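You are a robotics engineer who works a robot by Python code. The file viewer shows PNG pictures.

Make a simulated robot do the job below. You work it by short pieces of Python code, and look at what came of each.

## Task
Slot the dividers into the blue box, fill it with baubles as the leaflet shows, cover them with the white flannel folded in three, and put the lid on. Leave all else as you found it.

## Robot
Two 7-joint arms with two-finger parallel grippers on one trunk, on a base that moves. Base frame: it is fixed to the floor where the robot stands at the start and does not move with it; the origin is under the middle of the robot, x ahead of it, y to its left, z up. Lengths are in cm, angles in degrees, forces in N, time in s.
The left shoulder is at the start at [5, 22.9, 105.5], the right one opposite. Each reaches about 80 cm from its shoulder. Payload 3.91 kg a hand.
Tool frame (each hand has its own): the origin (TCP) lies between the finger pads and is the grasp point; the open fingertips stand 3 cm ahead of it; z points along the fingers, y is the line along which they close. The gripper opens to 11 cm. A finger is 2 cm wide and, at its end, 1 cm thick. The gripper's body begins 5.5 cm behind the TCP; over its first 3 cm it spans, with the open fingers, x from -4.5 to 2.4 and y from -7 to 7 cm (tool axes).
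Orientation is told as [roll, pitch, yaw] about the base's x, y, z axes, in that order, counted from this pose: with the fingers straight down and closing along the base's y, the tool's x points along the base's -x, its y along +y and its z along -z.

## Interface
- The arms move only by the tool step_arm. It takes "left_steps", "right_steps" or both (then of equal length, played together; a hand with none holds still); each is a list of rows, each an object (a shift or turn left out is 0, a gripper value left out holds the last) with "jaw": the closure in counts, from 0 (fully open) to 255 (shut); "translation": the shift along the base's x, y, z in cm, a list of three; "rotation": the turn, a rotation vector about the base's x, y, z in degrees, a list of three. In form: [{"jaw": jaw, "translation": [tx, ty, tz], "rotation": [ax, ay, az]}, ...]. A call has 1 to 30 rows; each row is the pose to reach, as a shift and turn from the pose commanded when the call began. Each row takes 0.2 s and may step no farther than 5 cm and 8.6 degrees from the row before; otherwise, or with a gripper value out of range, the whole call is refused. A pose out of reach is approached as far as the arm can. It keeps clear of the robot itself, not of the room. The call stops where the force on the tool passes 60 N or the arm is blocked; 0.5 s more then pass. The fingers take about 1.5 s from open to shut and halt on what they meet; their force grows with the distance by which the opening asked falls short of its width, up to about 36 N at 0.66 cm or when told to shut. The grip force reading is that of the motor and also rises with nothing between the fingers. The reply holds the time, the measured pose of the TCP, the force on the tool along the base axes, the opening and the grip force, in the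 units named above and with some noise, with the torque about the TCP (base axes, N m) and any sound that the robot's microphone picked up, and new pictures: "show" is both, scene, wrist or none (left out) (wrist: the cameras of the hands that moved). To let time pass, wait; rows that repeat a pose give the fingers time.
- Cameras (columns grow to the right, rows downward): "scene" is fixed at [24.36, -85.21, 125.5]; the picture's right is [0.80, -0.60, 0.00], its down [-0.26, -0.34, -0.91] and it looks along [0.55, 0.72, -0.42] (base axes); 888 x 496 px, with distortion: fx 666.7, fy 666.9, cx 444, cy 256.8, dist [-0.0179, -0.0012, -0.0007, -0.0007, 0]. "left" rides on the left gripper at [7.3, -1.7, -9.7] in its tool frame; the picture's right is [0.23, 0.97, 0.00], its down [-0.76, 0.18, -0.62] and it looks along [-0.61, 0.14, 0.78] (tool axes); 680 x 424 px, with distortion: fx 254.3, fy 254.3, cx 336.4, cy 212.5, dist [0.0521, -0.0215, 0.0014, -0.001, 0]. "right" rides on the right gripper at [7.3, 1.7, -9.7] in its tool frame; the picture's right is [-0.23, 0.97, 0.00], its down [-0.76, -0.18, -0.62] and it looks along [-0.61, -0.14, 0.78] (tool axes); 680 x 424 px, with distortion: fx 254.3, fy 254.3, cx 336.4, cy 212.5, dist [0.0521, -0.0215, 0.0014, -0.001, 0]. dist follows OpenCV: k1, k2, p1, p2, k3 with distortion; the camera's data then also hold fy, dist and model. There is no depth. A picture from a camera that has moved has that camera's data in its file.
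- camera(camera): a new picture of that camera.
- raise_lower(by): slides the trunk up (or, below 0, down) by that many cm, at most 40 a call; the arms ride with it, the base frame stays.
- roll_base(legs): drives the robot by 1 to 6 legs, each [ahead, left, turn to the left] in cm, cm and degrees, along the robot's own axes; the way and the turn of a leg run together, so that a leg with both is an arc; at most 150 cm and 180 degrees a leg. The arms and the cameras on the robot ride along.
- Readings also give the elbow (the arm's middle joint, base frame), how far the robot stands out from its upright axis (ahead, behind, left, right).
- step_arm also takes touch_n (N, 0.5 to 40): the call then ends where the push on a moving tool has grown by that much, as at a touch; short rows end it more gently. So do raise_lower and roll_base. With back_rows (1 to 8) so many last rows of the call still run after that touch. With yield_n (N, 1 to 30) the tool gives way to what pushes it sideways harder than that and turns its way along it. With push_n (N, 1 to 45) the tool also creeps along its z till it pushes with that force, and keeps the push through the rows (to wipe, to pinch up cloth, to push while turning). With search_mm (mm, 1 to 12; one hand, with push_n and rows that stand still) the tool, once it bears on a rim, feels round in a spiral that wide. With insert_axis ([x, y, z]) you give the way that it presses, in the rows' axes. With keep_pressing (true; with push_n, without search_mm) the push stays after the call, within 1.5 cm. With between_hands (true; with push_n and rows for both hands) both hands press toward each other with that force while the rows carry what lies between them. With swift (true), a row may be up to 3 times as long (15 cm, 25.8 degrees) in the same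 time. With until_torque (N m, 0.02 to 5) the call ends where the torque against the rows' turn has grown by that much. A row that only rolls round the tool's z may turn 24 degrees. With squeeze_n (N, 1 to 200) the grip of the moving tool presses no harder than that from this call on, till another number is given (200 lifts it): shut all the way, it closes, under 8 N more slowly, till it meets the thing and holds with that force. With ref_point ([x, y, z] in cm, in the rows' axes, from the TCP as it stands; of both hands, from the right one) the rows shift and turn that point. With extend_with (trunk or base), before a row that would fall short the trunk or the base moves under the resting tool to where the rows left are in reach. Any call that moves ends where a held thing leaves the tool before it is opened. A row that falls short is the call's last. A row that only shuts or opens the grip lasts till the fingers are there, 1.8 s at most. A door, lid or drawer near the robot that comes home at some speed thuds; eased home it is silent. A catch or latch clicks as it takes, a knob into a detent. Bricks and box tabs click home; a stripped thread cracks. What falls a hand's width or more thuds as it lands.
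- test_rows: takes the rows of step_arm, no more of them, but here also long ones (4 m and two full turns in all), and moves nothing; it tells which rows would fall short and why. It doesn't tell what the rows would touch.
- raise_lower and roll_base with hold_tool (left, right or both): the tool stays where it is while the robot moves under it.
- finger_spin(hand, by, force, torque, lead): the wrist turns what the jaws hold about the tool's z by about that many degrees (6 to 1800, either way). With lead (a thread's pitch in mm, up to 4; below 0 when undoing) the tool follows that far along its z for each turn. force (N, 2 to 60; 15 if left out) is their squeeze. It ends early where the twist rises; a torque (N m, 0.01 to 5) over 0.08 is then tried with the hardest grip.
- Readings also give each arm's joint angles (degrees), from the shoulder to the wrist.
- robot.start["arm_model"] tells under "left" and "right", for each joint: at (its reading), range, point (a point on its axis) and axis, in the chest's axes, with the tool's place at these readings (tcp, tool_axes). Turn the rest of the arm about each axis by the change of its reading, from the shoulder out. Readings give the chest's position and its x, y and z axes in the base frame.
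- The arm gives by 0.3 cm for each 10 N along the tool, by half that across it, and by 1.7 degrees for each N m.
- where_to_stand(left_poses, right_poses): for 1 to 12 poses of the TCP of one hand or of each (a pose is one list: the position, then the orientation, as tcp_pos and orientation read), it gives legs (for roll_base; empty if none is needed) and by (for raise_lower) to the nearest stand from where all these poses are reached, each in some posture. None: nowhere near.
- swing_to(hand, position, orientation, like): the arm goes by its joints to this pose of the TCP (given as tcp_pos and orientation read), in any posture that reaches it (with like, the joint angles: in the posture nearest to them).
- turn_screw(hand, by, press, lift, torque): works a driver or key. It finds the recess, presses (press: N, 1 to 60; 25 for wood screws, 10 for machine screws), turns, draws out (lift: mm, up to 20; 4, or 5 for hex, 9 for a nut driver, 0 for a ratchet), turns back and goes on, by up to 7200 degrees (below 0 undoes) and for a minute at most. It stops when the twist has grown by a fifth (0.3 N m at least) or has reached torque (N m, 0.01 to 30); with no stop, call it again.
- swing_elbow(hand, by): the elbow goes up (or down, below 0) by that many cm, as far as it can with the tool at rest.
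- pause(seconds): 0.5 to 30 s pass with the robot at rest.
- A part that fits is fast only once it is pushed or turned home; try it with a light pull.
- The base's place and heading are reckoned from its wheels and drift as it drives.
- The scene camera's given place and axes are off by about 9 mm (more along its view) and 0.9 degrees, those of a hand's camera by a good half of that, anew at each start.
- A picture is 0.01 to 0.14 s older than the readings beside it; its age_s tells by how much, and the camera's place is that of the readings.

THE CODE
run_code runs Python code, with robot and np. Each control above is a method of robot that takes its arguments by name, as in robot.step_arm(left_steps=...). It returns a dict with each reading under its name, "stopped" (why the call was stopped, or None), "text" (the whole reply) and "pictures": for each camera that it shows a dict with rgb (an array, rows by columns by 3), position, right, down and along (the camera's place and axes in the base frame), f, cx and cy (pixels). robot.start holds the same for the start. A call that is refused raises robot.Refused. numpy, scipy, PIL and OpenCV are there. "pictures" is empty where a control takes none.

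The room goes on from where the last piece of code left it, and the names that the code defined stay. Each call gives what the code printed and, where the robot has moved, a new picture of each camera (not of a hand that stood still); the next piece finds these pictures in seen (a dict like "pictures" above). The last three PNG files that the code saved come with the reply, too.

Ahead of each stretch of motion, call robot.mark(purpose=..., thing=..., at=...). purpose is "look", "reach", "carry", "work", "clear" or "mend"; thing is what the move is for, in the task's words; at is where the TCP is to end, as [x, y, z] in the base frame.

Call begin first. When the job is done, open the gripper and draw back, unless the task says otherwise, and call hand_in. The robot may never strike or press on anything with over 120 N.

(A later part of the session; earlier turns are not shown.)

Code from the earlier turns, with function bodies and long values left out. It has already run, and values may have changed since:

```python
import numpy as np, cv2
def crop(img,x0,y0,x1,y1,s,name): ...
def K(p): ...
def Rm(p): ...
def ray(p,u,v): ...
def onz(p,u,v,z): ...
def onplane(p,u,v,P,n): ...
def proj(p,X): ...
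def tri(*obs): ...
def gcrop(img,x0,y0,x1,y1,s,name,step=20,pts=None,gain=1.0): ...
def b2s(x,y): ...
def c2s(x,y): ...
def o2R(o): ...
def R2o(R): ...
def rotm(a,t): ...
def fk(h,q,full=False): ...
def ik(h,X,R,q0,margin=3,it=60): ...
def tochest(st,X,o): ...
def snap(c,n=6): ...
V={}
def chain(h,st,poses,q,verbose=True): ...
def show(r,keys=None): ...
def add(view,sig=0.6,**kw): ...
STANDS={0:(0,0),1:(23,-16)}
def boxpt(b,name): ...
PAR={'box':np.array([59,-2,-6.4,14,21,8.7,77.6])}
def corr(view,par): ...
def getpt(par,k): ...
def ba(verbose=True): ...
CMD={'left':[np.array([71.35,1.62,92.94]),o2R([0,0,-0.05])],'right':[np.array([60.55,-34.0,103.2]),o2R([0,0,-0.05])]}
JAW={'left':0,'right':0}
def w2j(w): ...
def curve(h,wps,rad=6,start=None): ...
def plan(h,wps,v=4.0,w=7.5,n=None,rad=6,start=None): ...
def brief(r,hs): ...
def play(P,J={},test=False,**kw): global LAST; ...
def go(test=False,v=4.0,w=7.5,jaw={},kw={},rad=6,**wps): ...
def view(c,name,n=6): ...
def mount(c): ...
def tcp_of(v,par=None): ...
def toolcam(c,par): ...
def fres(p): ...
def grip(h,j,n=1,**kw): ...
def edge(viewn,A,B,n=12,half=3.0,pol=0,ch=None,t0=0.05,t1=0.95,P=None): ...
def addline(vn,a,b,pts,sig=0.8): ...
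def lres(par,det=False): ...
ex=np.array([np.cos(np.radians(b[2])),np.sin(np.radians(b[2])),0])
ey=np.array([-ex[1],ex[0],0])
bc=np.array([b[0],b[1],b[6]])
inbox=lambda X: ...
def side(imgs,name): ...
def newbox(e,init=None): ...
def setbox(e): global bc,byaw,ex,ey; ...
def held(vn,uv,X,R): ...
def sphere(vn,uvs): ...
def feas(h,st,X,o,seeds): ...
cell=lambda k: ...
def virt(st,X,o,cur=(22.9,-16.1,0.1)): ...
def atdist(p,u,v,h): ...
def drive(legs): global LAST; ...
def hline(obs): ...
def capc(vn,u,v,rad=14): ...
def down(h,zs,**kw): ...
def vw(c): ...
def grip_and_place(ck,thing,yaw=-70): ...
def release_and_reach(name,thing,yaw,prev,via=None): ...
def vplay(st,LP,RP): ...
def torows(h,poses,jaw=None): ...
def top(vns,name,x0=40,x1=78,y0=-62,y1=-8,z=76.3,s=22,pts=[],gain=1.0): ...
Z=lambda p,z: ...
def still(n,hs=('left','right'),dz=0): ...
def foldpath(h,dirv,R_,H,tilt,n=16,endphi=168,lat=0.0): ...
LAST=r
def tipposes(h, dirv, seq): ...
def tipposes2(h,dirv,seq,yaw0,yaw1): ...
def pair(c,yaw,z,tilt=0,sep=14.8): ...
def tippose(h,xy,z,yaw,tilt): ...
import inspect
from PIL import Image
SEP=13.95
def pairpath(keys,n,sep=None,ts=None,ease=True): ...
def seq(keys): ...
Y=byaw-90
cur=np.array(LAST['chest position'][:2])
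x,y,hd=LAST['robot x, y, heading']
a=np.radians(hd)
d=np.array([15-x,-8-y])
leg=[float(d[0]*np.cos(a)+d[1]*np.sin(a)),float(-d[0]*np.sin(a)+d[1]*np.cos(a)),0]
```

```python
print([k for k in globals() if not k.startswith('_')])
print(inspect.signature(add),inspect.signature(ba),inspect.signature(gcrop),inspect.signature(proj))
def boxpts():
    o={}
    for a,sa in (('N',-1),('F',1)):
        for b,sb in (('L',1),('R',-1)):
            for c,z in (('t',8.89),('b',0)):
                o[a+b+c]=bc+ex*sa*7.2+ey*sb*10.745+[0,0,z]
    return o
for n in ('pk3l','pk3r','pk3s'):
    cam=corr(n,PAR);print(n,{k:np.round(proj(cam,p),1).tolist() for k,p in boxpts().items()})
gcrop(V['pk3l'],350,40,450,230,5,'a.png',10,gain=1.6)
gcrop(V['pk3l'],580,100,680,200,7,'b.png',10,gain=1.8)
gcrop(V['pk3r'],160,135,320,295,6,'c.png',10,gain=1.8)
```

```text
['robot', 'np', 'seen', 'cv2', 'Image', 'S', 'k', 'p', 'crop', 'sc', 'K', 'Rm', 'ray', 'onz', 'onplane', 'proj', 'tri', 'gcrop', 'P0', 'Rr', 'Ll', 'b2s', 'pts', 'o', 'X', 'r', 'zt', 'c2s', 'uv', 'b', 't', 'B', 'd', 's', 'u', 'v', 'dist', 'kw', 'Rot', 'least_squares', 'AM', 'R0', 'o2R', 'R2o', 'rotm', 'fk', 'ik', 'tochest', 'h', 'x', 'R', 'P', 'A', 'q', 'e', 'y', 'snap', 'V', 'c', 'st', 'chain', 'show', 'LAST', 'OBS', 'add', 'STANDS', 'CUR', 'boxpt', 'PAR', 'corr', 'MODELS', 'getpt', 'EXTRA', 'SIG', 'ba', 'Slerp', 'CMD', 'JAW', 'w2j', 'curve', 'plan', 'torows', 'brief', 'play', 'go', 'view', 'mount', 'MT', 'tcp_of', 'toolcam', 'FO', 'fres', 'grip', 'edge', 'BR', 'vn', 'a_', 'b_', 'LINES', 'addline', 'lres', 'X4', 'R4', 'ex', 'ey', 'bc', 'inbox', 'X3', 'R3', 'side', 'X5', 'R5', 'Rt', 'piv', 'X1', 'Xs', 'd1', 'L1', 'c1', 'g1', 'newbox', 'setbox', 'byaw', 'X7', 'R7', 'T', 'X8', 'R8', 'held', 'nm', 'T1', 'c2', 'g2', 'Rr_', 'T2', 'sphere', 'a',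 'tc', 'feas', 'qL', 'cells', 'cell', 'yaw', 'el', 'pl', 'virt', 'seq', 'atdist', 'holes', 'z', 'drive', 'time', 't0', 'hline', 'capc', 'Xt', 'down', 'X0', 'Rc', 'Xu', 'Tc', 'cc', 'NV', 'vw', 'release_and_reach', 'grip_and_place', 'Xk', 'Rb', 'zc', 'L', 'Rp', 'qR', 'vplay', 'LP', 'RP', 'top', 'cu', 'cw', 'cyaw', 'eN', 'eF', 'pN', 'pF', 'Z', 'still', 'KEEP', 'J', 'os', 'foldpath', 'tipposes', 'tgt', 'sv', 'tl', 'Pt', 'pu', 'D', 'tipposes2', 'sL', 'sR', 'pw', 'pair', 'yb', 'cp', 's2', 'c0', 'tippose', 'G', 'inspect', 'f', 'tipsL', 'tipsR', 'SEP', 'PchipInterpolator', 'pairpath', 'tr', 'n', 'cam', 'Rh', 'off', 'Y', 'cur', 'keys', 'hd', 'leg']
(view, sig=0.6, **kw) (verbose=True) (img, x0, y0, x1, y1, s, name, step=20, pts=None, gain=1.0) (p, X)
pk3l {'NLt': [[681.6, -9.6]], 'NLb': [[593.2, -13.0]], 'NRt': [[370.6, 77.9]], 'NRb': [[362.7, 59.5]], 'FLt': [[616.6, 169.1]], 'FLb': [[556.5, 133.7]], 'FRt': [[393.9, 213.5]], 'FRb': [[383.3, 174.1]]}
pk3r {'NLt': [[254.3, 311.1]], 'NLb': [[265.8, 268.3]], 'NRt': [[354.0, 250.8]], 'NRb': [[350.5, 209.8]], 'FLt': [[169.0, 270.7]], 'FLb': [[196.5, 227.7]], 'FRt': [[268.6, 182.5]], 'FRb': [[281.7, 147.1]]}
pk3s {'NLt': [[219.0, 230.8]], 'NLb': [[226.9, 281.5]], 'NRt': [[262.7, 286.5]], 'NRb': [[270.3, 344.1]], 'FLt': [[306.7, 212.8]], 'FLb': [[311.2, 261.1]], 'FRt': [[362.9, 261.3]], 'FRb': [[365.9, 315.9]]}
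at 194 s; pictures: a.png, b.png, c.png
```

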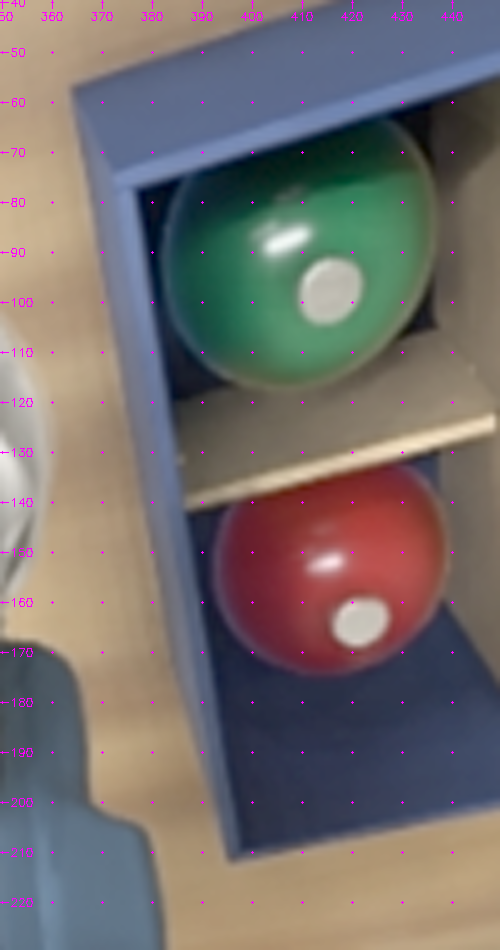

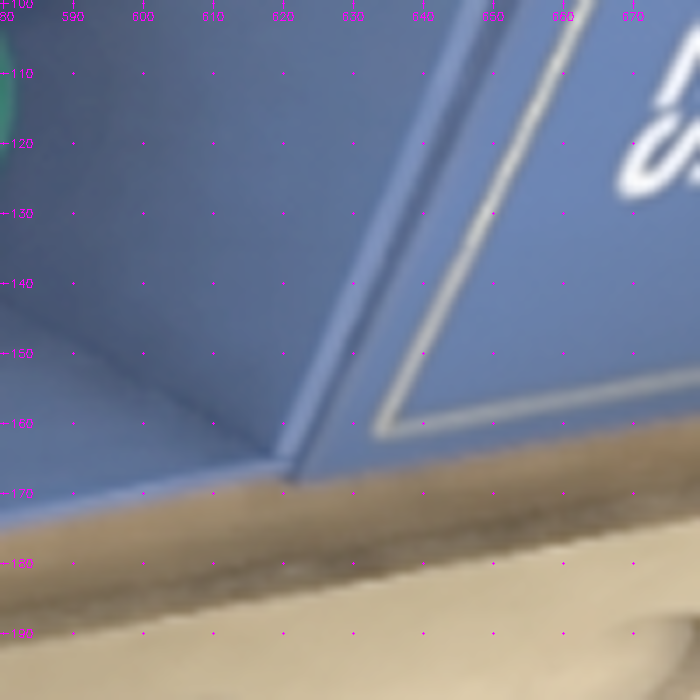

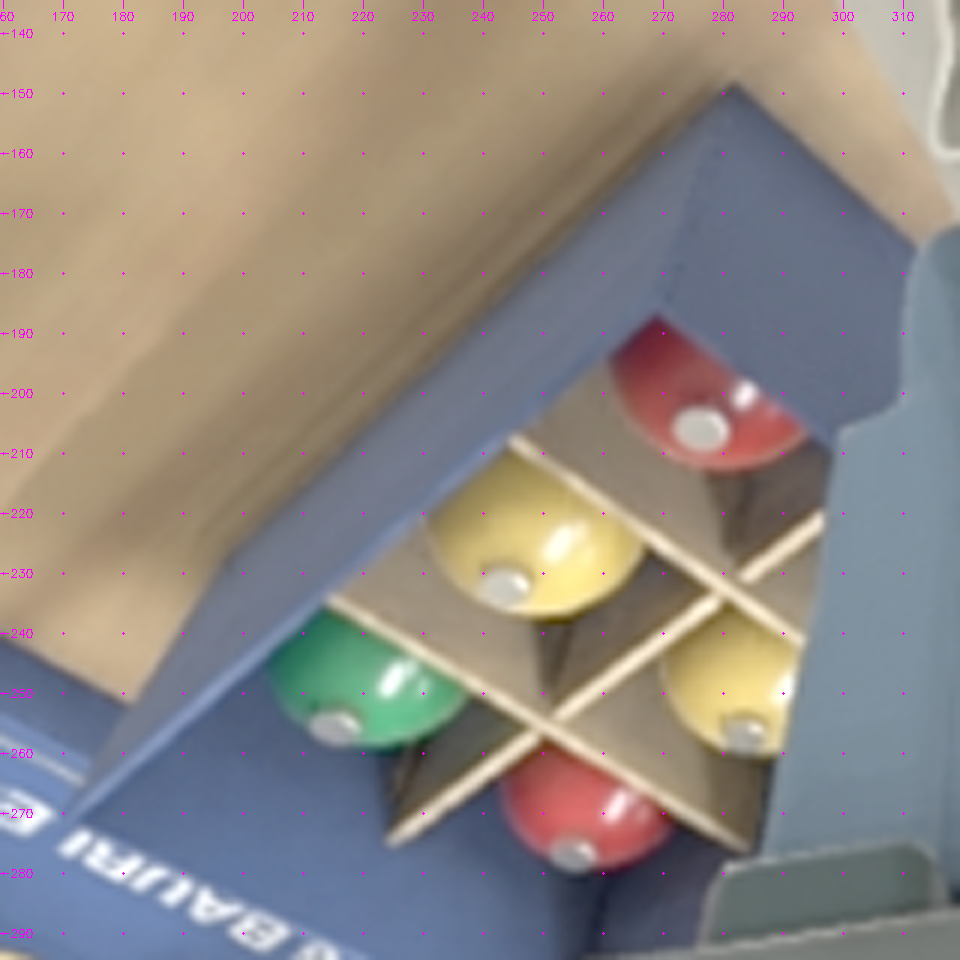

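```python
add('pk3l',CNRb=(364,57.5),CNRt=(372.3,75),CFRt=(395.3,211.7),CFLt=(620.8,166.8),lidFRl=(633.6,161.5))
add('pk3r',CFRb=(281.8,148.3),CFLt=(170,271))
try:
    ba(['pk3'])
except Exception as e:
    print(e)
setbox('C');print(bc,byaw)
```

```text
rms px 0.39 [('left14', 'CNRt', [1.2, -0.2]), ('left14', 'kR1', [-0.2, -3.0]), ('left41', 'CNLt', [1.6, -1.1]), ('right1', 's1nb', [0.4, -1.4]), ('right1', 's2nb', [-0.0, -1.4]), ('right12', 'CNLb', [0.5, -1.3]), ('right13', 'cFL', [-1.8, 0.3]), ('right14', 'CNRt', [1.3, 0.2]), ('scene0', 'trayNRt', [-0.0, 1.3])]
[60.23275964 -0.99385089 76.11762932] -5.6249797299549815
at 194 s; pictures: none, as the robot has not moved
```

```python
Y=byaw-90
f=lambda a,b=0:(bc+ex*a+ey*b)[:2]
tl=CMD['left'][0]+3*CMD['left'][1][:,2];tr=CMD['right'][0]+3*CMD['right'][1][:,2];c=(tl+tr)/2
yw=np.degrees(np.arctan2(*(tr-tl)[1::-1]));print(c,yw,np.linalg.norm(tr-tl))
keys=[[c[0],c[1],yw,c[2],0],[*(c[:2]*0.45+f(4.2)*0.55),-68,96,0],[*f(4.0),Y-3,94.8,0]]
P=pairpath(keys,14)
r=play(P,test=True)
if 'every row' in r['text']:
    robot.mark(purpose='carry',thing='white flannel',at=[float(x) for x in P['left'][-1][0]])
    r=play(P)
    for c in ('left','right'):view(c,'pk4'+c[0])
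    view('scene','pk4s')
    gcrop(V['pk4l'],190,20,490,300,3,'a.png',20,gain=1.3)
    gcrop(V['pk4r'],190,20,490,300,3,'b.png',20,gain=1.3)
```

```text
[ 59.87720733 -18.50985973  95.73000685] -34.088803348193565 13.906550581593383
every row is in reach
t 196.9 stopped: None
  left [65.11, 5.53, 97.93] [0.0, -0.2, -98.4] F [0.6, -0.2, 0.1] T [-0.01, -0.02, 0.05] w 0.26 g 36.5 q [98.3, 40.2, -80.8, 92.6, 97.3, -104.0, -38.0] el [48.96, 30.09, 109.0]
  right [63.21, -8.15, 97.71] [0.0, -0.1, 81.5] F [-0.6, 0.2, -0.2] T [0.01, 0.0, 0.03] w 0.32 g 35.8 q [107.5, 1.3, -94.1, 68.3, -72.4, 93.0, 158.8] el [46.98, -33.02, 114.38]
  > left joints allow a turn about the tool's z of: [130.0, -210.0]
  > right joints allow a turn about the tool's z of: [10.0, -330.0]
at 197 s; pictures: scene, right, left, a.png, b.png
```

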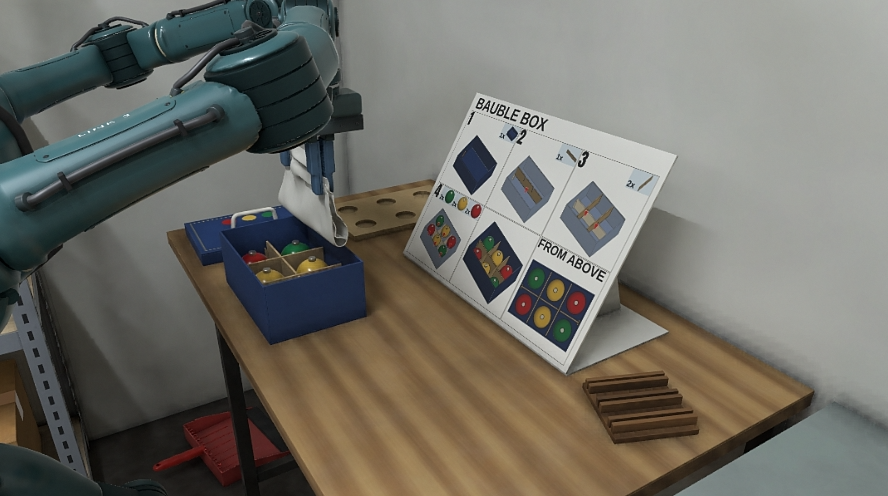

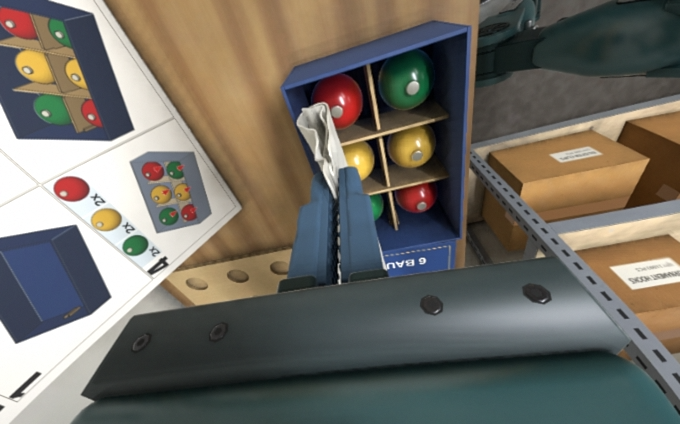

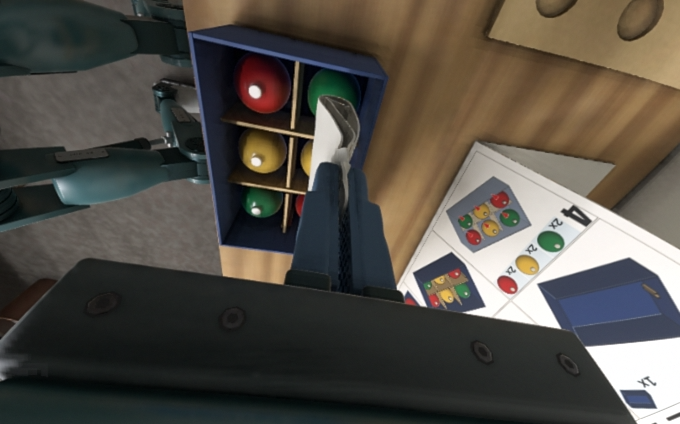

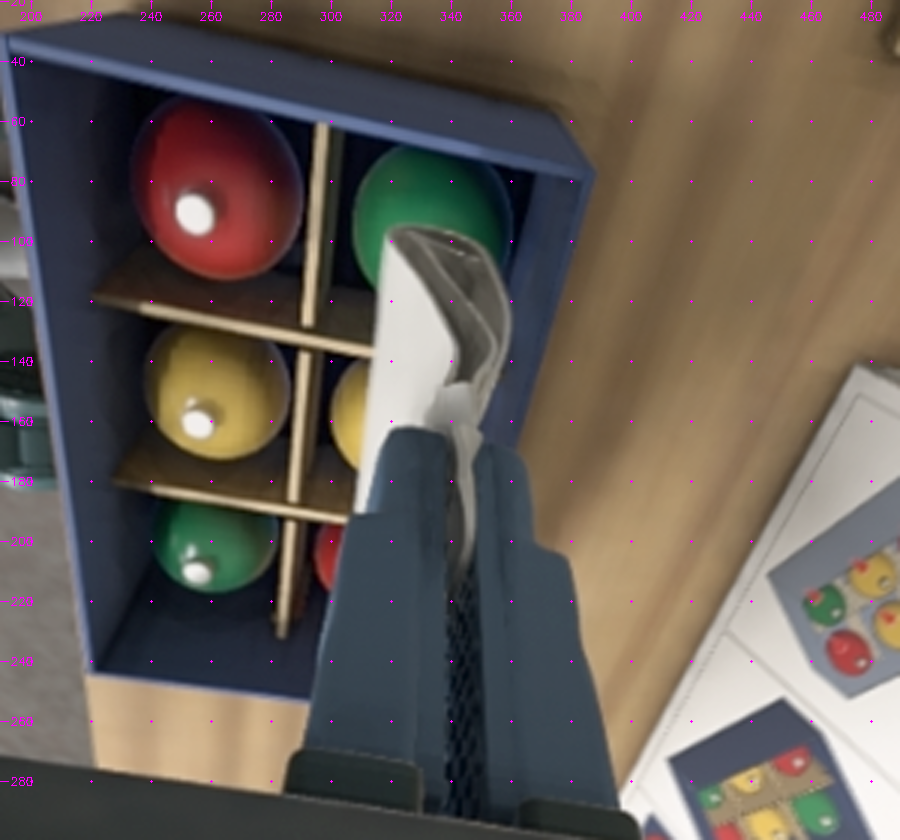

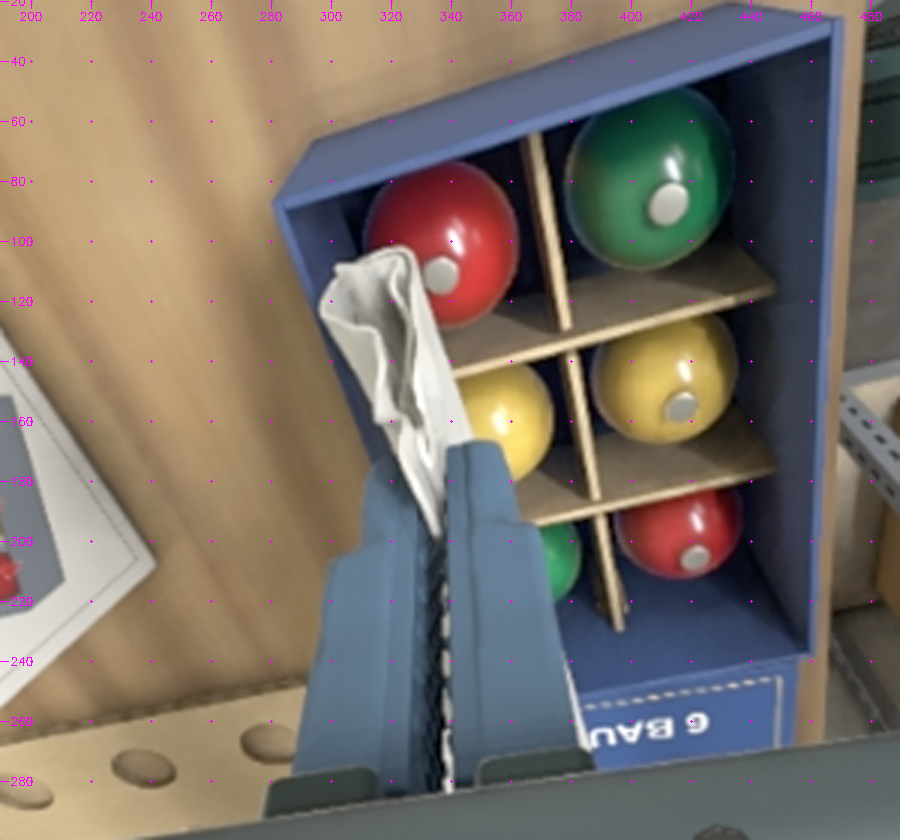

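```python
def tiles(items,name,half=14,s=10,gain=1.5):
    ims=[]
    for vn,u,v,lab in items:
        img=V[vn]['rgb'].astype(float)*gain;u0=int(round(u))-half;v0=int(round(v))-half
        M=np.array([[s,0,-(u0)*s+s/2-0.5],[0,s,-(v0)*s+s/2-0.5]],float)
        t=cv2.warpAffine(np.clip(img,0,255).astype(np.uint8),M,(2*half*s,2*half*s),flags=cv2.INTER_CUBIC)
        for uu in range(u0,u0+2*half):
            if uu%5==0:
                x=int((uu-u0+0.5)*s);cv2.putText(t,str(uu),(x-10,10),0,0.33,(255,0,255),1)
                for vv in range(v0,v0+2*half):
                    if vv%5==0:cv2.circle(t,(x,int((vv-v0+0.5)*s)),1,(255,0,255),-1)
        for vv in range(v0,v0+2*half):
            if vv%5==0:cv2.putText(t,str(vv),(0,int((vv-v0+0.5)*s)+3),0,0.33,(255,0,255),1)
        cv2.drawMarker(t,(int((u-u0+0.5)*s),int((v-v0+0.5)*s)),(0,255,0),cv2.MARKER_CROSS,9,1)
        cv2.putText(t,vn+' '+lab,(30,2*half*s-6),0,0.45,(255,255,0),1);ims.append(t)
    while len(ims)%4:ims.append(np.zeros_like(ims[0]))
    Image.fromarray(np.vstack([np.hstack(ims[i:i+4]) for i in range(0,len(ims),4)])).save(name)
bp=boxpts();it=[]
for vn,ks in (('pk4l',['NLt','FLt','NRt','NLb','FLb']),('pk4r',['FRt','NRt','NLt','FRb','NRb'])):
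    cam=corr(vn,PAR)
    for k in ks:
        u,v=proj(cam,bp[k])[0];it.append((vn,u,v,k))
tiles(it,'a.png')
gcrop(V['pk4s'],260,130,380,280,6,'b.png',10,gain=1.3)
```

```text
at 197 s; pictures: a.png, b.png
```

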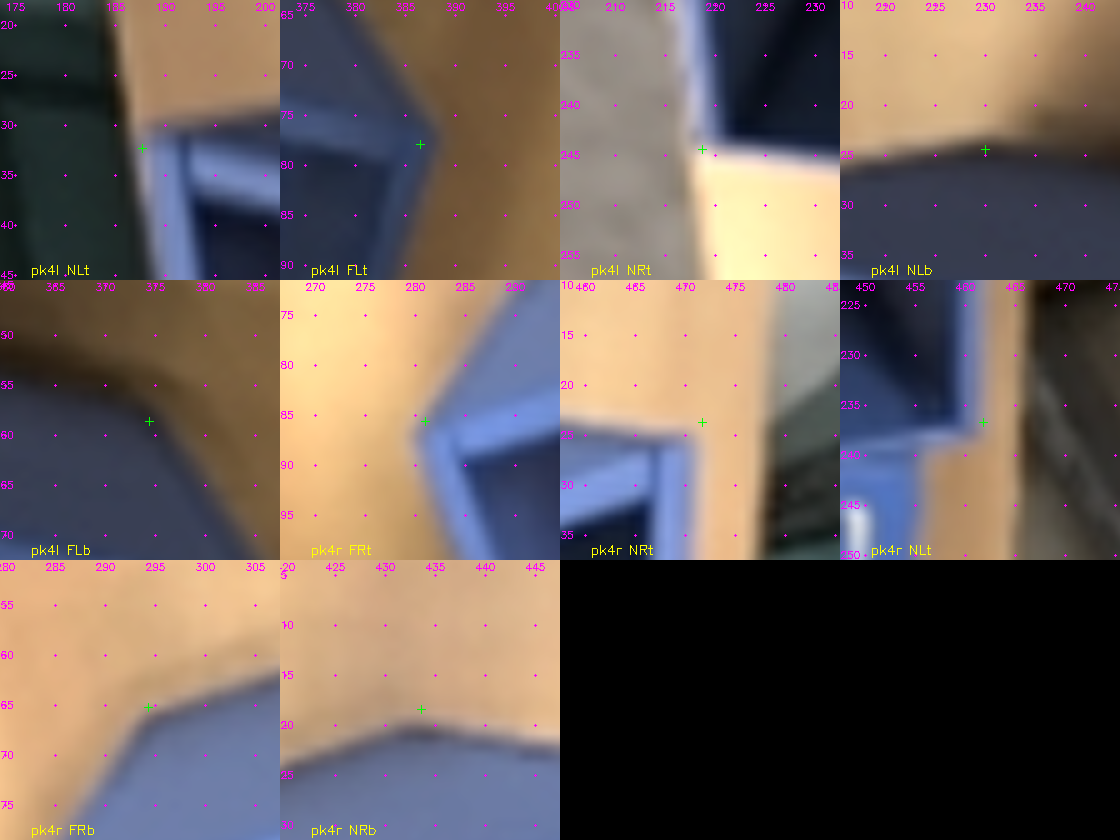

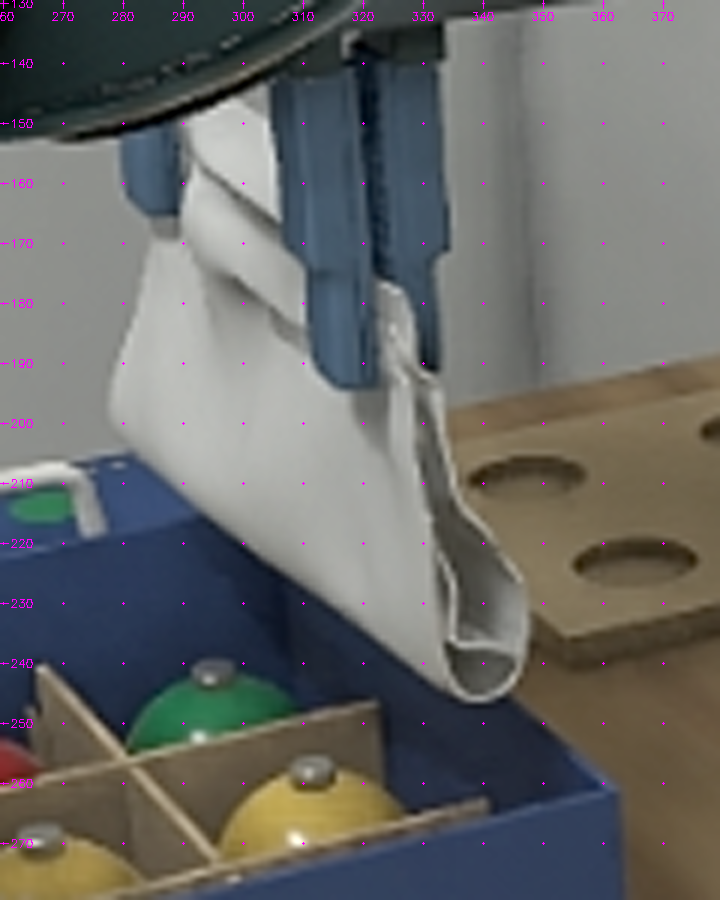

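```python
add('pk4l',CNLt=(188.3,30.4),CFLt=(388.3,77.0),CNRt=(218.4,245.4),CNLb=(230.5,23.6),CFLb=(374.6,57.8))
add('pk4r',CFRt=(280.4,87),CNRt=(470.8,25.0),CNLt=(461.2,238.2),CFRb=(294,66.2),CNRb=(433,20.2))
ba();setbox('C');print(bc,byaw)
cs=corr('pk4s',PAR);cr=corr('pk4r',PAR);cl=corr('pk4l',PAR)
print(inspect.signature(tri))
def tr2(a):
    try: return tri(a)
    except Exception as e: return tri(*a)
for a in ([(cs,339,246),(cr,313,106)],[(cs,347.5,232),(cr,297,123)],[(cs,280,202),(cl,320,97)]):
    try:
        p=tr2(a);p=p[0] if isinstance(p,tuple) else p;print(np.round(p,1),inbox(p))
    except Exception as e: print(e)
```

```text
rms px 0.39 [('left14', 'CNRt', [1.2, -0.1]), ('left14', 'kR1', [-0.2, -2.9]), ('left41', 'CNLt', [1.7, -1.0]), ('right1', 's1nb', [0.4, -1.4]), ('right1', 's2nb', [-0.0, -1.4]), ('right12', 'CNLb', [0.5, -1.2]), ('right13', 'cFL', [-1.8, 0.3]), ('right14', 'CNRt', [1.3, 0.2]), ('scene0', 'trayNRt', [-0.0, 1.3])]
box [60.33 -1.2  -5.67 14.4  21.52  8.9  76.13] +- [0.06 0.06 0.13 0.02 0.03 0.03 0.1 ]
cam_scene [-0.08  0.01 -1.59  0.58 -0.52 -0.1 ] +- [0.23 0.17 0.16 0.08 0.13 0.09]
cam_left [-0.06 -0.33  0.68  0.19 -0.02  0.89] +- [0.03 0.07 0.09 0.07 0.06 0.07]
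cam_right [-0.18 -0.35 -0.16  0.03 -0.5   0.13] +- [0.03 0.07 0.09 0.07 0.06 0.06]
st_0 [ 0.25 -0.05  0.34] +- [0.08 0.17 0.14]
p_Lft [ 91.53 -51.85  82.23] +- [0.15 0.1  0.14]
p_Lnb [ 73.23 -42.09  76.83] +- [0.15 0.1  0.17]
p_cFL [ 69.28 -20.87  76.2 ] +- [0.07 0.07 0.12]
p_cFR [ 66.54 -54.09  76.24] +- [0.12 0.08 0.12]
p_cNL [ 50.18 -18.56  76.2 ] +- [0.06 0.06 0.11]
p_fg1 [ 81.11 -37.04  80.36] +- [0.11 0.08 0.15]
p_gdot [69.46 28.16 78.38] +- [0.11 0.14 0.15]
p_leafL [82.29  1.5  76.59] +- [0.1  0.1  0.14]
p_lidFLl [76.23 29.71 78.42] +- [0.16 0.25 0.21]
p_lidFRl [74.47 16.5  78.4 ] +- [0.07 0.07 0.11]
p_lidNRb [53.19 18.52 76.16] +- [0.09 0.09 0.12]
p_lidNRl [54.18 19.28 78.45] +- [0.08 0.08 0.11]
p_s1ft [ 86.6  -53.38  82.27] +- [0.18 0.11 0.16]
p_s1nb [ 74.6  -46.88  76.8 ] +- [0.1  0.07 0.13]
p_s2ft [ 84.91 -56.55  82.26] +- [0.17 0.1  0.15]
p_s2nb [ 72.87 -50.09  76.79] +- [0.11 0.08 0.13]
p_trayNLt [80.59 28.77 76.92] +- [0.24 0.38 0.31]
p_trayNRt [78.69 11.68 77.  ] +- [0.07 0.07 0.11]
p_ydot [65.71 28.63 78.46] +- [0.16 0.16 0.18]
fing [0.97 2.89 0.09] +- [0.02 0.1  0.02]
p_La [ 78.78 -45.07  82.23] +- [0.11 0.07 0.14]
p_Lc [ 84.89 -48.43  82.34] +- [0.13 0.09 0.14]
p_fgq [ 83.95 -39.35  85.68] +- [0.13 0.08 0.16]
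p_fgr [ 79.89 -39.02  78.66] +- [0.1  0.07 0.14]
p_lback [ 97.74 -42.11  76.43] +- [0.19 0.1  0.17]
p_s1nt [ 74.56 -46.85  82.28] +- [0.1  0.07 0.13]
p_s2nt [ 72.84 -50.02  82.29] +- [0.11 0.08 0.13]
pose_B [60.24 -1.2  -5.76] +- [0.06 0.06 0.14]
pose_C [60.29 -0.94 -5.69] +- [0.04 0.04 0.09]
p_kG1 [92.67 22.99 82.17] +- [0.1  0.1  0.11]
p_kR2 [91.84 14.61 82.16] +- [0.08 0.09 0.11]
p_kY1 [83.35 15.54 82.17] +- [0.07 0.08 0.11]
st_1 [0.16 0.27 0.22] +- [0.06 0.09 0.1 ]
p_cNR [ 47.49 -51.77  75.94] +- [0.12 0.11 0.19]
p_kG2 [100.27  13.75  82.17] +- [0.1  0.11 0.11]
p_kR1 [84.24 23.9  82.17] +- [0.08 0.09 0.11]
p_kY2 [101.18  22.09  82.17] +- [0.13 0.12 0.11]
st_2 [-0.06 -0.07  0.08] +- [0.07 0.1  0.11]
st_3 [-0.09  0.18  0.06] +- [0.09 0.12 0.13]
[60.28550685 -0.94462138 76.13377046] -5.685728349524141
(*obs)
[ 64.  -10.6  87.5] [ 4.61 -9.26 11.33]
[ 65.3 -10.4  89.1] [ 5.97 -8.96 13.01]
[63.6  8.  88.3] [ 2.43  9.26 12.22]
at 197 s; pictures: none, as the robot has not moved
```

```python
Y=byaw-90
tl=CMD['left'][0]+3*CMD['left'][1][:,2];tr=CMD['right'][0]+3*CMD['right'][1][:,2];c=(tl+tr)/2
keys=[[c[0],c[1],Y-3,c[2],0],[*f(4.6),Y-4.5,91.8,0],[*f(4.6),Y-4.5,89.6,2],[*f(3.6),Y-3.5,87.6,10],[*f(1.2),Y-1.5,85.4,23],[*f(-2.0),Y,84.0,34]]
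P=pairpath(keys,16)
r=play(P,test=True)
if 'every row' in r['text']:
    robot.mark(purpose='carry',thing='white flannel',at=[float(x) for x in P['left'][-1][0]])
    r=play(P)
    for c in ('left','right'):view(c,'pk5'+c[0])
    view('scene','pk5s')
    gcrop(V['pk5l'],190,20,530,300,3,'a.png',20,gain=1.2)
    gcrop(V['pk5r'],150,20,490,300,3,'b.png',20,gain=1.2)
    gcrop(V['pk5s'],200,170,390,350,5,'c.png',20,gain=1.2)
```

```text
every row is in reach
t 201.5 stopped: None
  left [57.13, 6.35, 86.62] [33.6, -0.1, -95.7] F [0.1, 0.2, 0.0] T [0.01, 0.02, 0.02] w 0.26 g 36.0 q [84.8, 57.5, -91.9, 138.3, 49.9, -83.7, -5.7] el [43.52, 37.08, 103.81]
  right [55.91, -7.31, 86.57] [-33.7, 0.1, 84.3] F [-0.3, -1.0, -1.6] T [0.04, 0.01, 0.01] w 0.32 g 35.9 q [61.3, 3.3, -72.1, 111.3, -150.0, 113.6, 172.4] el [44.46, -34.34, 90.99]
  > left joints allow a turn about the tool's z of: [190.0, -220.0]
  > right joints allow a turn about the tool's z of: [0.0, -360.0]
at 202 s; pictures: scene, right, left, a.png, b.png, c.png
```

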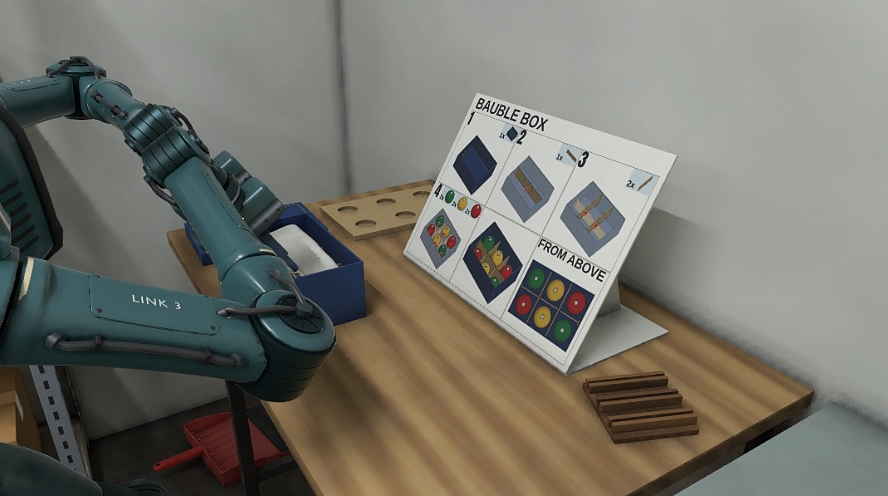

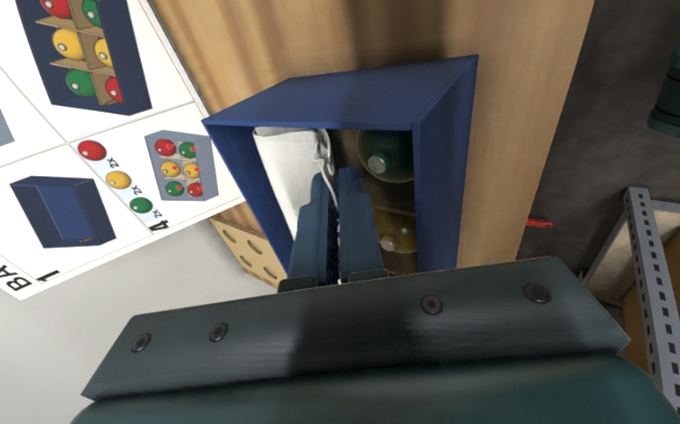

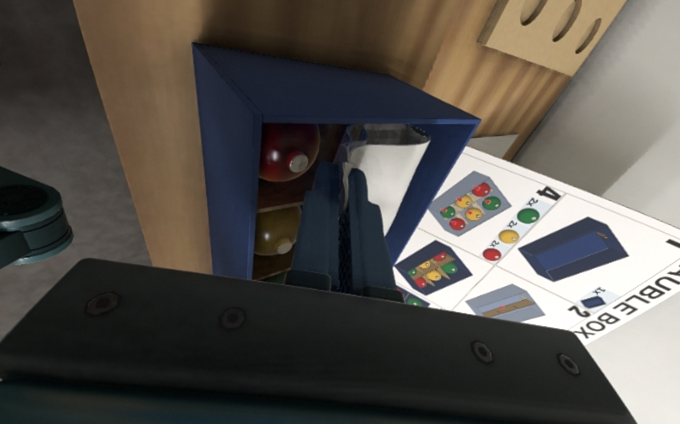

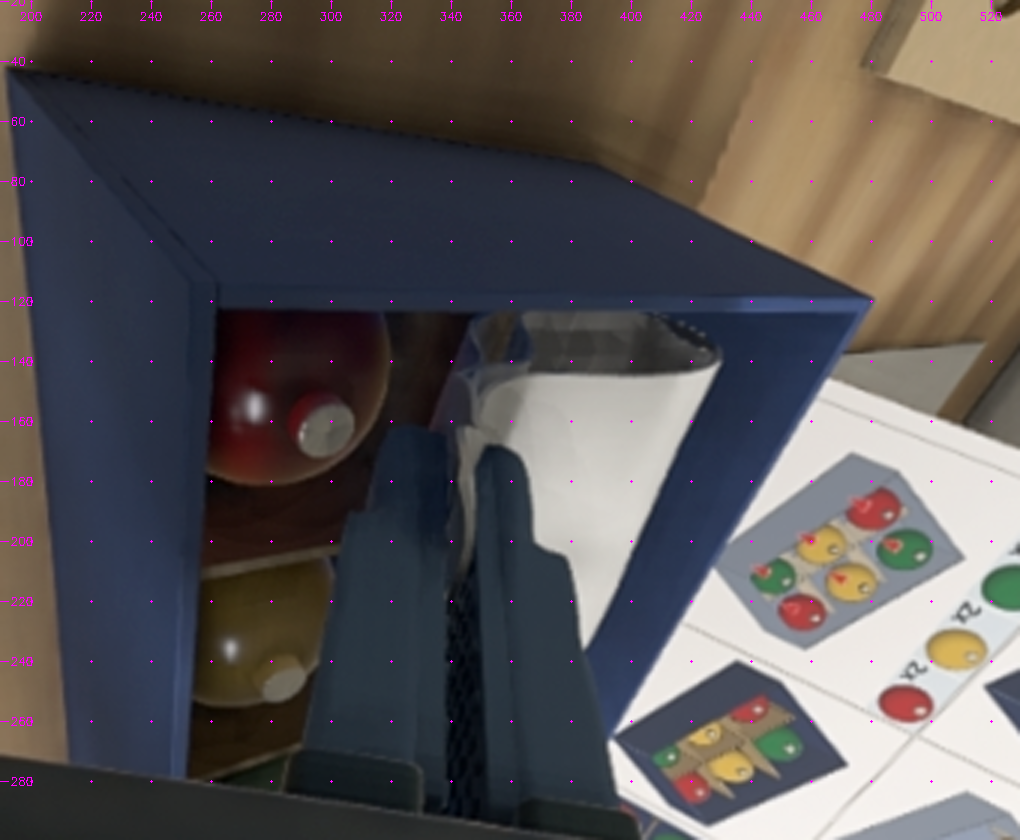

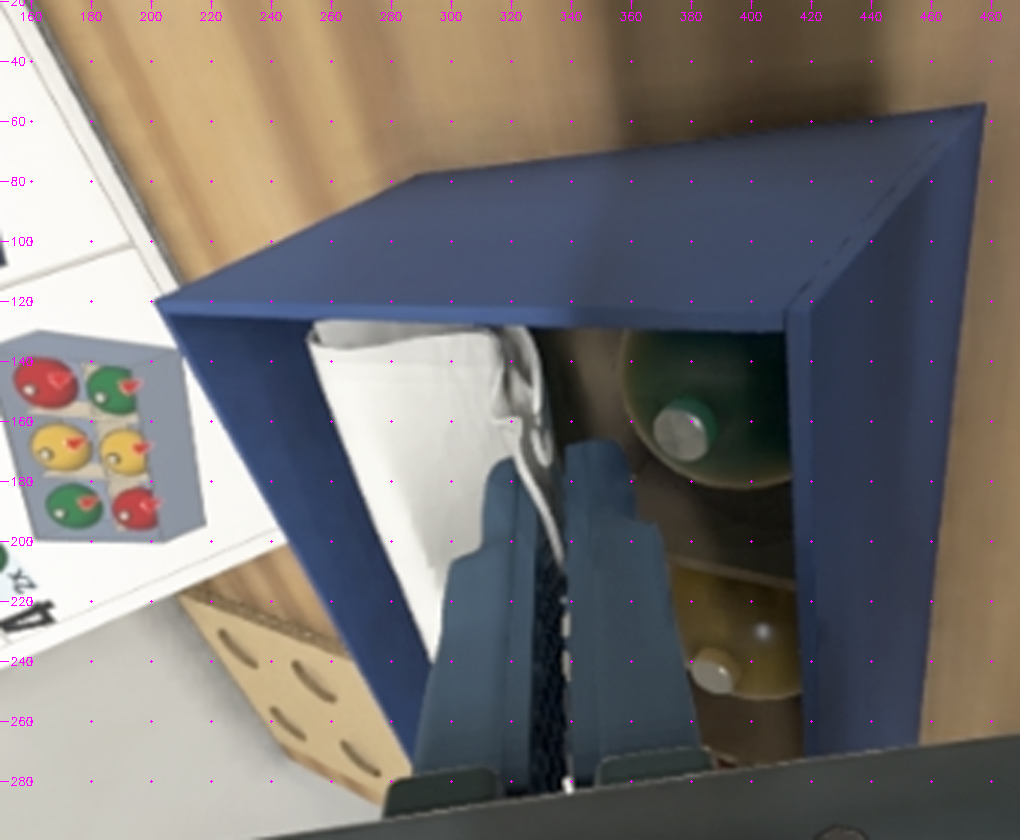

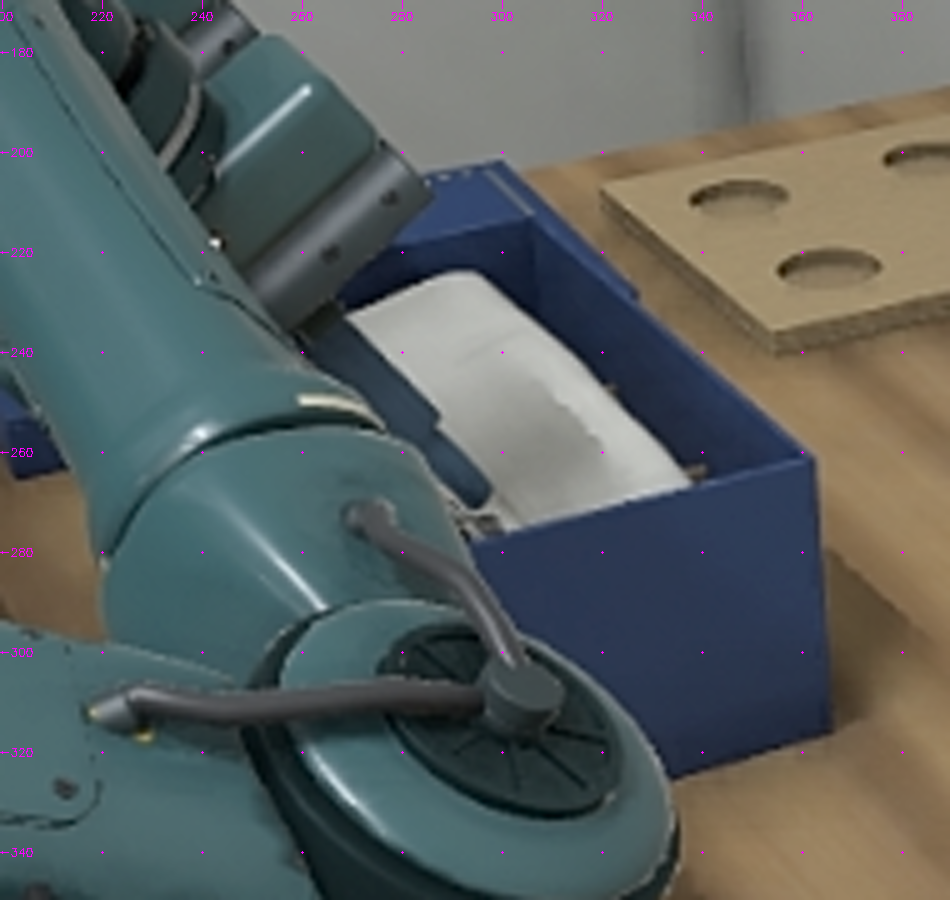

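```python
cs=corr('pk5s',PAR);cr=corr('pk5r',PAR);cl=corr('pk5l',PAR)
for e in (8.7,9.2,9.7):
    print(e,[inbox(onplane(cl,u,v,bc+ey*e,ey)) for u,v in ((430,139),(420,144),(352,148),(345,130))],[inbox(onplane(cr,u,v,bc-ey*e,ey)) for u,v in ((253,133),(258,136),(313,131),(328,135))])
p=tri((cs,296,224),(cl,425,143));print(p, inbox(p[0] if isinstance(p,tuple) else p))
for cam,uv in ((cl,(298,162)),(cl,(284,247)),(cr,(377,163)),(cr,(388,243))): print(inbox(onz(cam,*uv,82.2)))
```

```text
8.7 [array([5.87, 8.7 , 6.99]), array([4.12, 8.7 , 7.57]), array([-1.53,  8.7 ,  7.52]), array([-0.52,  8.7 ,  5.39])] [array([ 6.7, -8.7,  6. ]), array([ 5.65, -8.7 ,  6.42]), array([ 1.29, -8.7 ,  5.26]), array([-0.3 , -8.7 ,  5.73])]
9.2 [array([4.39, 9.2 , 7.91]), array([2.79, 9.2 , 8.43]), array([-2.34,  9.2 ,  8.38]), array([-1.42,  9.2 ,  6.45])] [array([ 5.25, -9.2 ,  6.98]), array([ 4.29, -9.2 ,  7.37]), array([ 0.3, -9.2,  6.3]), array([-1.16, -9.2 ,  6.73])]
9.7 [array([2.9 , 9.7 , 8.82]), array([1.47, 9.7 , 9.29]), array([-3.14,  9.7 ,  9.25]), array([-2.32,  9.7 ,  7.51])] [array([ 3.8 , -9.7 ,  7.97]), array([ 2.93, -9.7 ,  8.31]), array([-0.69, -9.7 ,  7.35]), array([-2.01, -9.7 ,  7.74])]
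(array([65.6043039 ,  7.45036784, 84.05412761]), [0.22, 0.22]) [4.46 8.88 7.92]
[-3.77  7.2   6.07]
[-3.74  0.22  6.07]
[-3.68 -7.27  6.07]
[-3.66 -0.54  6.07]
at 202 s; pictures: none, as the robot has not moved
```

```python
j=w2j(2.2);print(j)
P={h:[(CMD[h][0]-CMD[h][1][:,2]*s,CMD[h][1].copy()) for s in (0,0,0,0.6,1.6,3,4.6,6.2,7.2)] for h in CMD}
r=play(P,{'left':j,'right':j},test=True)
if 'every row' in r['text']:
    robot.mark(purpose='clear',thing='white flannel',at=[float(x) for x in P['left'][-1][0]])
    r=play(P,{'left':j,'right':j});JAW['left']=JAW['right']=j
    for c in ('left','right'):view(c,'pk6'+c[0])
    view('scene','pk6s')
    gcrop(V['pk6l'],190,20,530,300,3,'a.png',20,gain=1.2)
    gcrop(V['pk6r'],150,20,490,300,3,'b.png',20,gain=1.2)
    gcrop(V['pk6s'],200,170,390,350,5,'c.png',20,gain=1.2)
```

```text
204
left hand would fall short: row 8, 9 (row 8: joint 4 at its end (1 is at the shoulder); short by 1.5 cm and 0.0 degrees; the last pose is in reach with the trunk moved by -5.0 cm; with extend_with the robot looks for a place from which the rows are in reach)
right hand would fall short: row 5, 6, 7, 8, 9 (row 5: joint 6, 7 at its end (1 is at the shoulder); short by 0.6 cm and 0.0 degrees; another posture of the arm reaches the last pose; with extend_with the robot looks for a place from which the rows are in reach)
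at 202 s; pictures: scene
```

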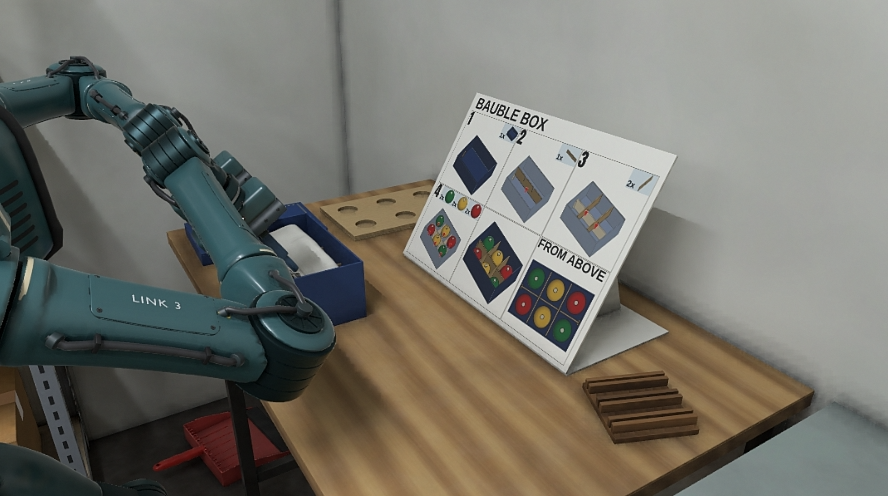

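```python
ks=[(-2,84,34)]*3+[(-2.5,84.5,32.5),(-3.2,85.3,29.5),(-3.9,86.5,25),(-4.3,88,19.5),(-4.3,89.7,14),(-4.0,91.2,9),(-3.8,92,6)]
P={'left':[],'right':[]}
for a,z,t in ks:
    p=pair(f(a),Y,z,t,SEP)
    for h in P:P[h].append(p[h])
r=play(P,{'left':j,'right':j},test=True)
if 'every row' in r['text']:
    robot.mark(purpose='clear',thing='white flannel',at=[float(x) for x in P['left'][-1][0]])
    r=play(P,{'left':j,'right':j});JAW['left']=JAW['right']=j
    for c in ('left','right'):view(c,'pk6'+c[0])
    view('scene','pk6s')
    gcrop(V['pk6l'],190,20,530,300,3,'a.png',20,gain=1.2)
    gcrop(V['pk6r'],150,20,490,300,3,'b.png',20,gain=1.2)
    gcrop(V['pk6s'],200,170,390,350,5,'c.png',20,gain=1.2)
```

```text
right hand would fall short: row 5, 6, 7, 8, 9, 10 (row 5: joint 6, 7 at its end (1 is at the shoulder); short by 0.7 cm and 2.0 degrees; another posture of the arm reaches the last pose; with extend_with the robot looks for a place from which the rows are in reach)
at 202 s; pictures: scene
```

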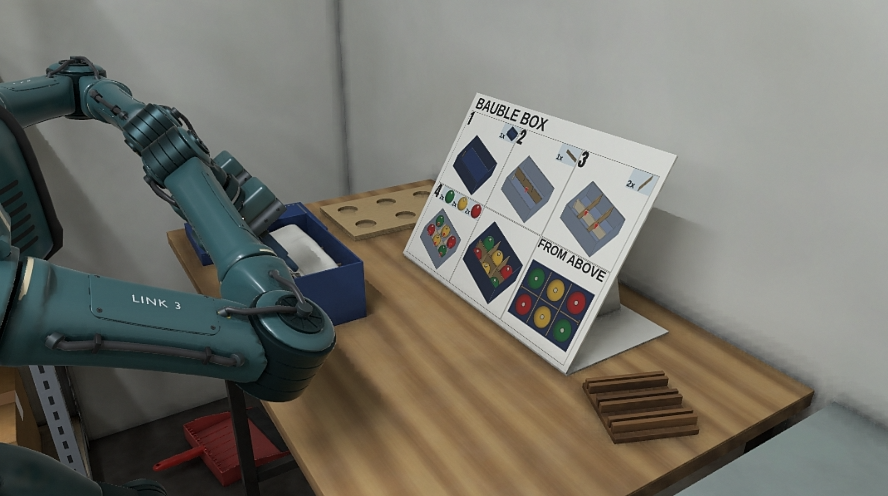

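```python
print([ (j_['range']) for j_ in robot.start['arm_model']['right']['joints']] if 'joints' in robot.start['arm_model']['right'] else robot.start['arm_model']['right'])
def wd(ks,dy):
    P={'left':[],'right':[]}
    for (a,z,t),d in zip(ks,dy):
        p=pair(f(a),Y,z,t,SEP);P['left'].append(p['left'])
        X,Rh=p['right'];tip=X+3*Rh[:,2];R2=rotm(-Rh[:,2],np.radians(d))@Rh;P['right'].append((tip-3*R2[:,2],R2))
    return P
for dy in ([0,0,1,3,6,10,14,18,21,23],[0,0,2,5,10,16,22,28,32,35]):
    print(dy);play(wd(ks,dy),test=True)
ks2=[(-2,84,34)]*3+[(-2.3,84.5,31),(-2.7,85.3,27),(-3.1,86.5,22),(-3.3,88,17),(-3.3,89.7,12),(-3.0,91.2,8),(-2.8,92,6)]
for dy in ([0]*10,[0,0,1,3,6,10,14,18,21,23]):
    print(dy);play(wd(ks2,dy),test=True)
```

```text
{'at': [96.28, 43.84, -64.6, 112.89, -72.96, 115.16, -106.09], 'range': [[-66.0, 170.0], [-23.0, 147.0], [-147.0, 147.0], [2.0, 144.0], [-164.0, 164.0], [-115.0, 115.0], [-172.0, 172.0]], 'point': [[5.0, -16.46, 0.0], [5.0, -22.9, 0.0], [11.67, -29.34, 0.73], [28.38, -43.07, 3.44], [32.55, -35.49, 8.05], [37.67, -17.75, 16.72], [37.67, -17.75, 11.22]], 'axis': [[0.0, -1.0, 0.0], [0.1094, 0.0, -0.994], [0.717, -0.6926, 0.0789], [-0.3941, -0.3094, 0.8654], [0.2508, 0.8697, 0.4251], [-0.9608, 0.2771, 0.0001], [-0.0001, 0.0, -1.0]], 'slides': [False, False, False, False, False, False, False], 'tcp': [37.67, -17.75, -2.28], 'tool_axes': [[-1.0, -0.0001, 0.0001], [-0.0001, 1.0, 0.0], [-0.0001, 0.0, -1.0]]}
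[0, 0, 1, 3, 6, 10, 14, 18, 21, 23]
every row is in reach
[0, 0, 2, 5, 10, 16, 22, 28, 32, 35]
every row is in reach
[0, 0, 0, 0, 0, 0, 0, 0, 0, 0]
right hand would fall short: row 6, 7, 8, 9 (row 6: joint 6, 7 at its end (1 is at the shoulder); short by 1.3 cm and 5.0 degrees; another posture of the arm reaches the last pose; with extend_with the robot looks for a place from which the rows are in reach)
[0, 0, 1, 3, 6, 10, 14, 18, 21, 23]
every row is in reach
at 202 s; pictures: scene
```

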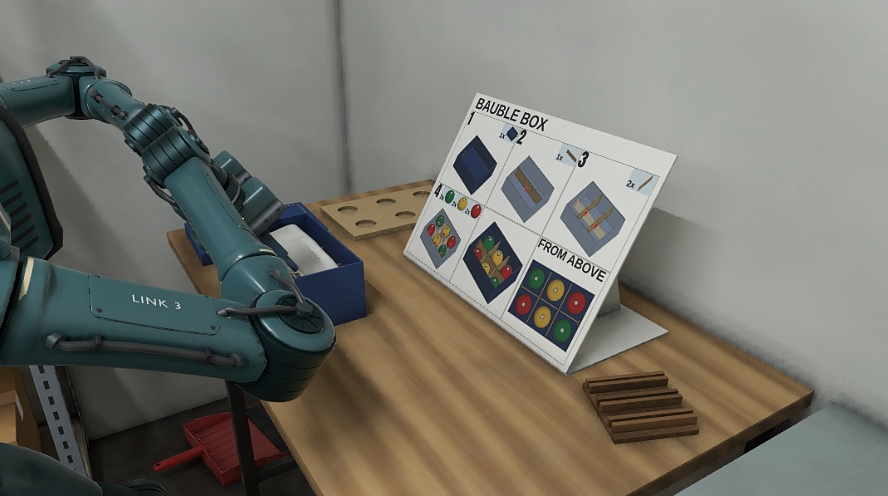

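```python
P=wd(ks,[0,0,1,3,6,10,14,18,21,23])
robot.mark(purpose='clear',thing='white flannel',at=[float(x) for x in P['left'][-1][0]])
r=play(P,{'left':j,'right':j});JAW['left']=JAW['right']=j
for c in ('left','right'):view(c,'pk6'+c[0])
view('scene','pk6s')
gcrop(V['pk6l'],190,20,530,300,3,'a.png',20,gain=1.2)
gcrop(V['pk6r'],150,20,490,300,3,'b.png',20,gain=1.2)
gcrop(V['pk6s'],200,170,390,350,5,'c.png',20,gain=1.2)
```

```text
t 205.0 stopped: None
  left [56.72, 6.53, 95.1] [6.1, 0.0, -95.7] F [0.1, -0.4, -0.2] T [-0.01, -0.01, -0.01] w 2.18 g 0.0 q [97.0, 51.3, -81.2, 119.3, 95.1, -98.1, -20.8] el [45.37, 34.89, 108.2]
  right [55.53, -7.4, 95.07] [-5.7, 2.2, 107.4] F [-0.8, 0.5, 0.2] T [0.04, 0.02, 0.0] w 2.25 g 0.1 q [81.7, 2.5, -65.7, 94.7, -103.8, 113.8, 152.2] el [47.83, -34.27, 101.84]
  > left joints allow a turn about the tool's z of: [150.0, -190.0]
  > right joints allow a turn about the tool's z of: [20.0, -320.0]
at 205 s; pictures: scene, right, left, a.png, b.png, c.png
```

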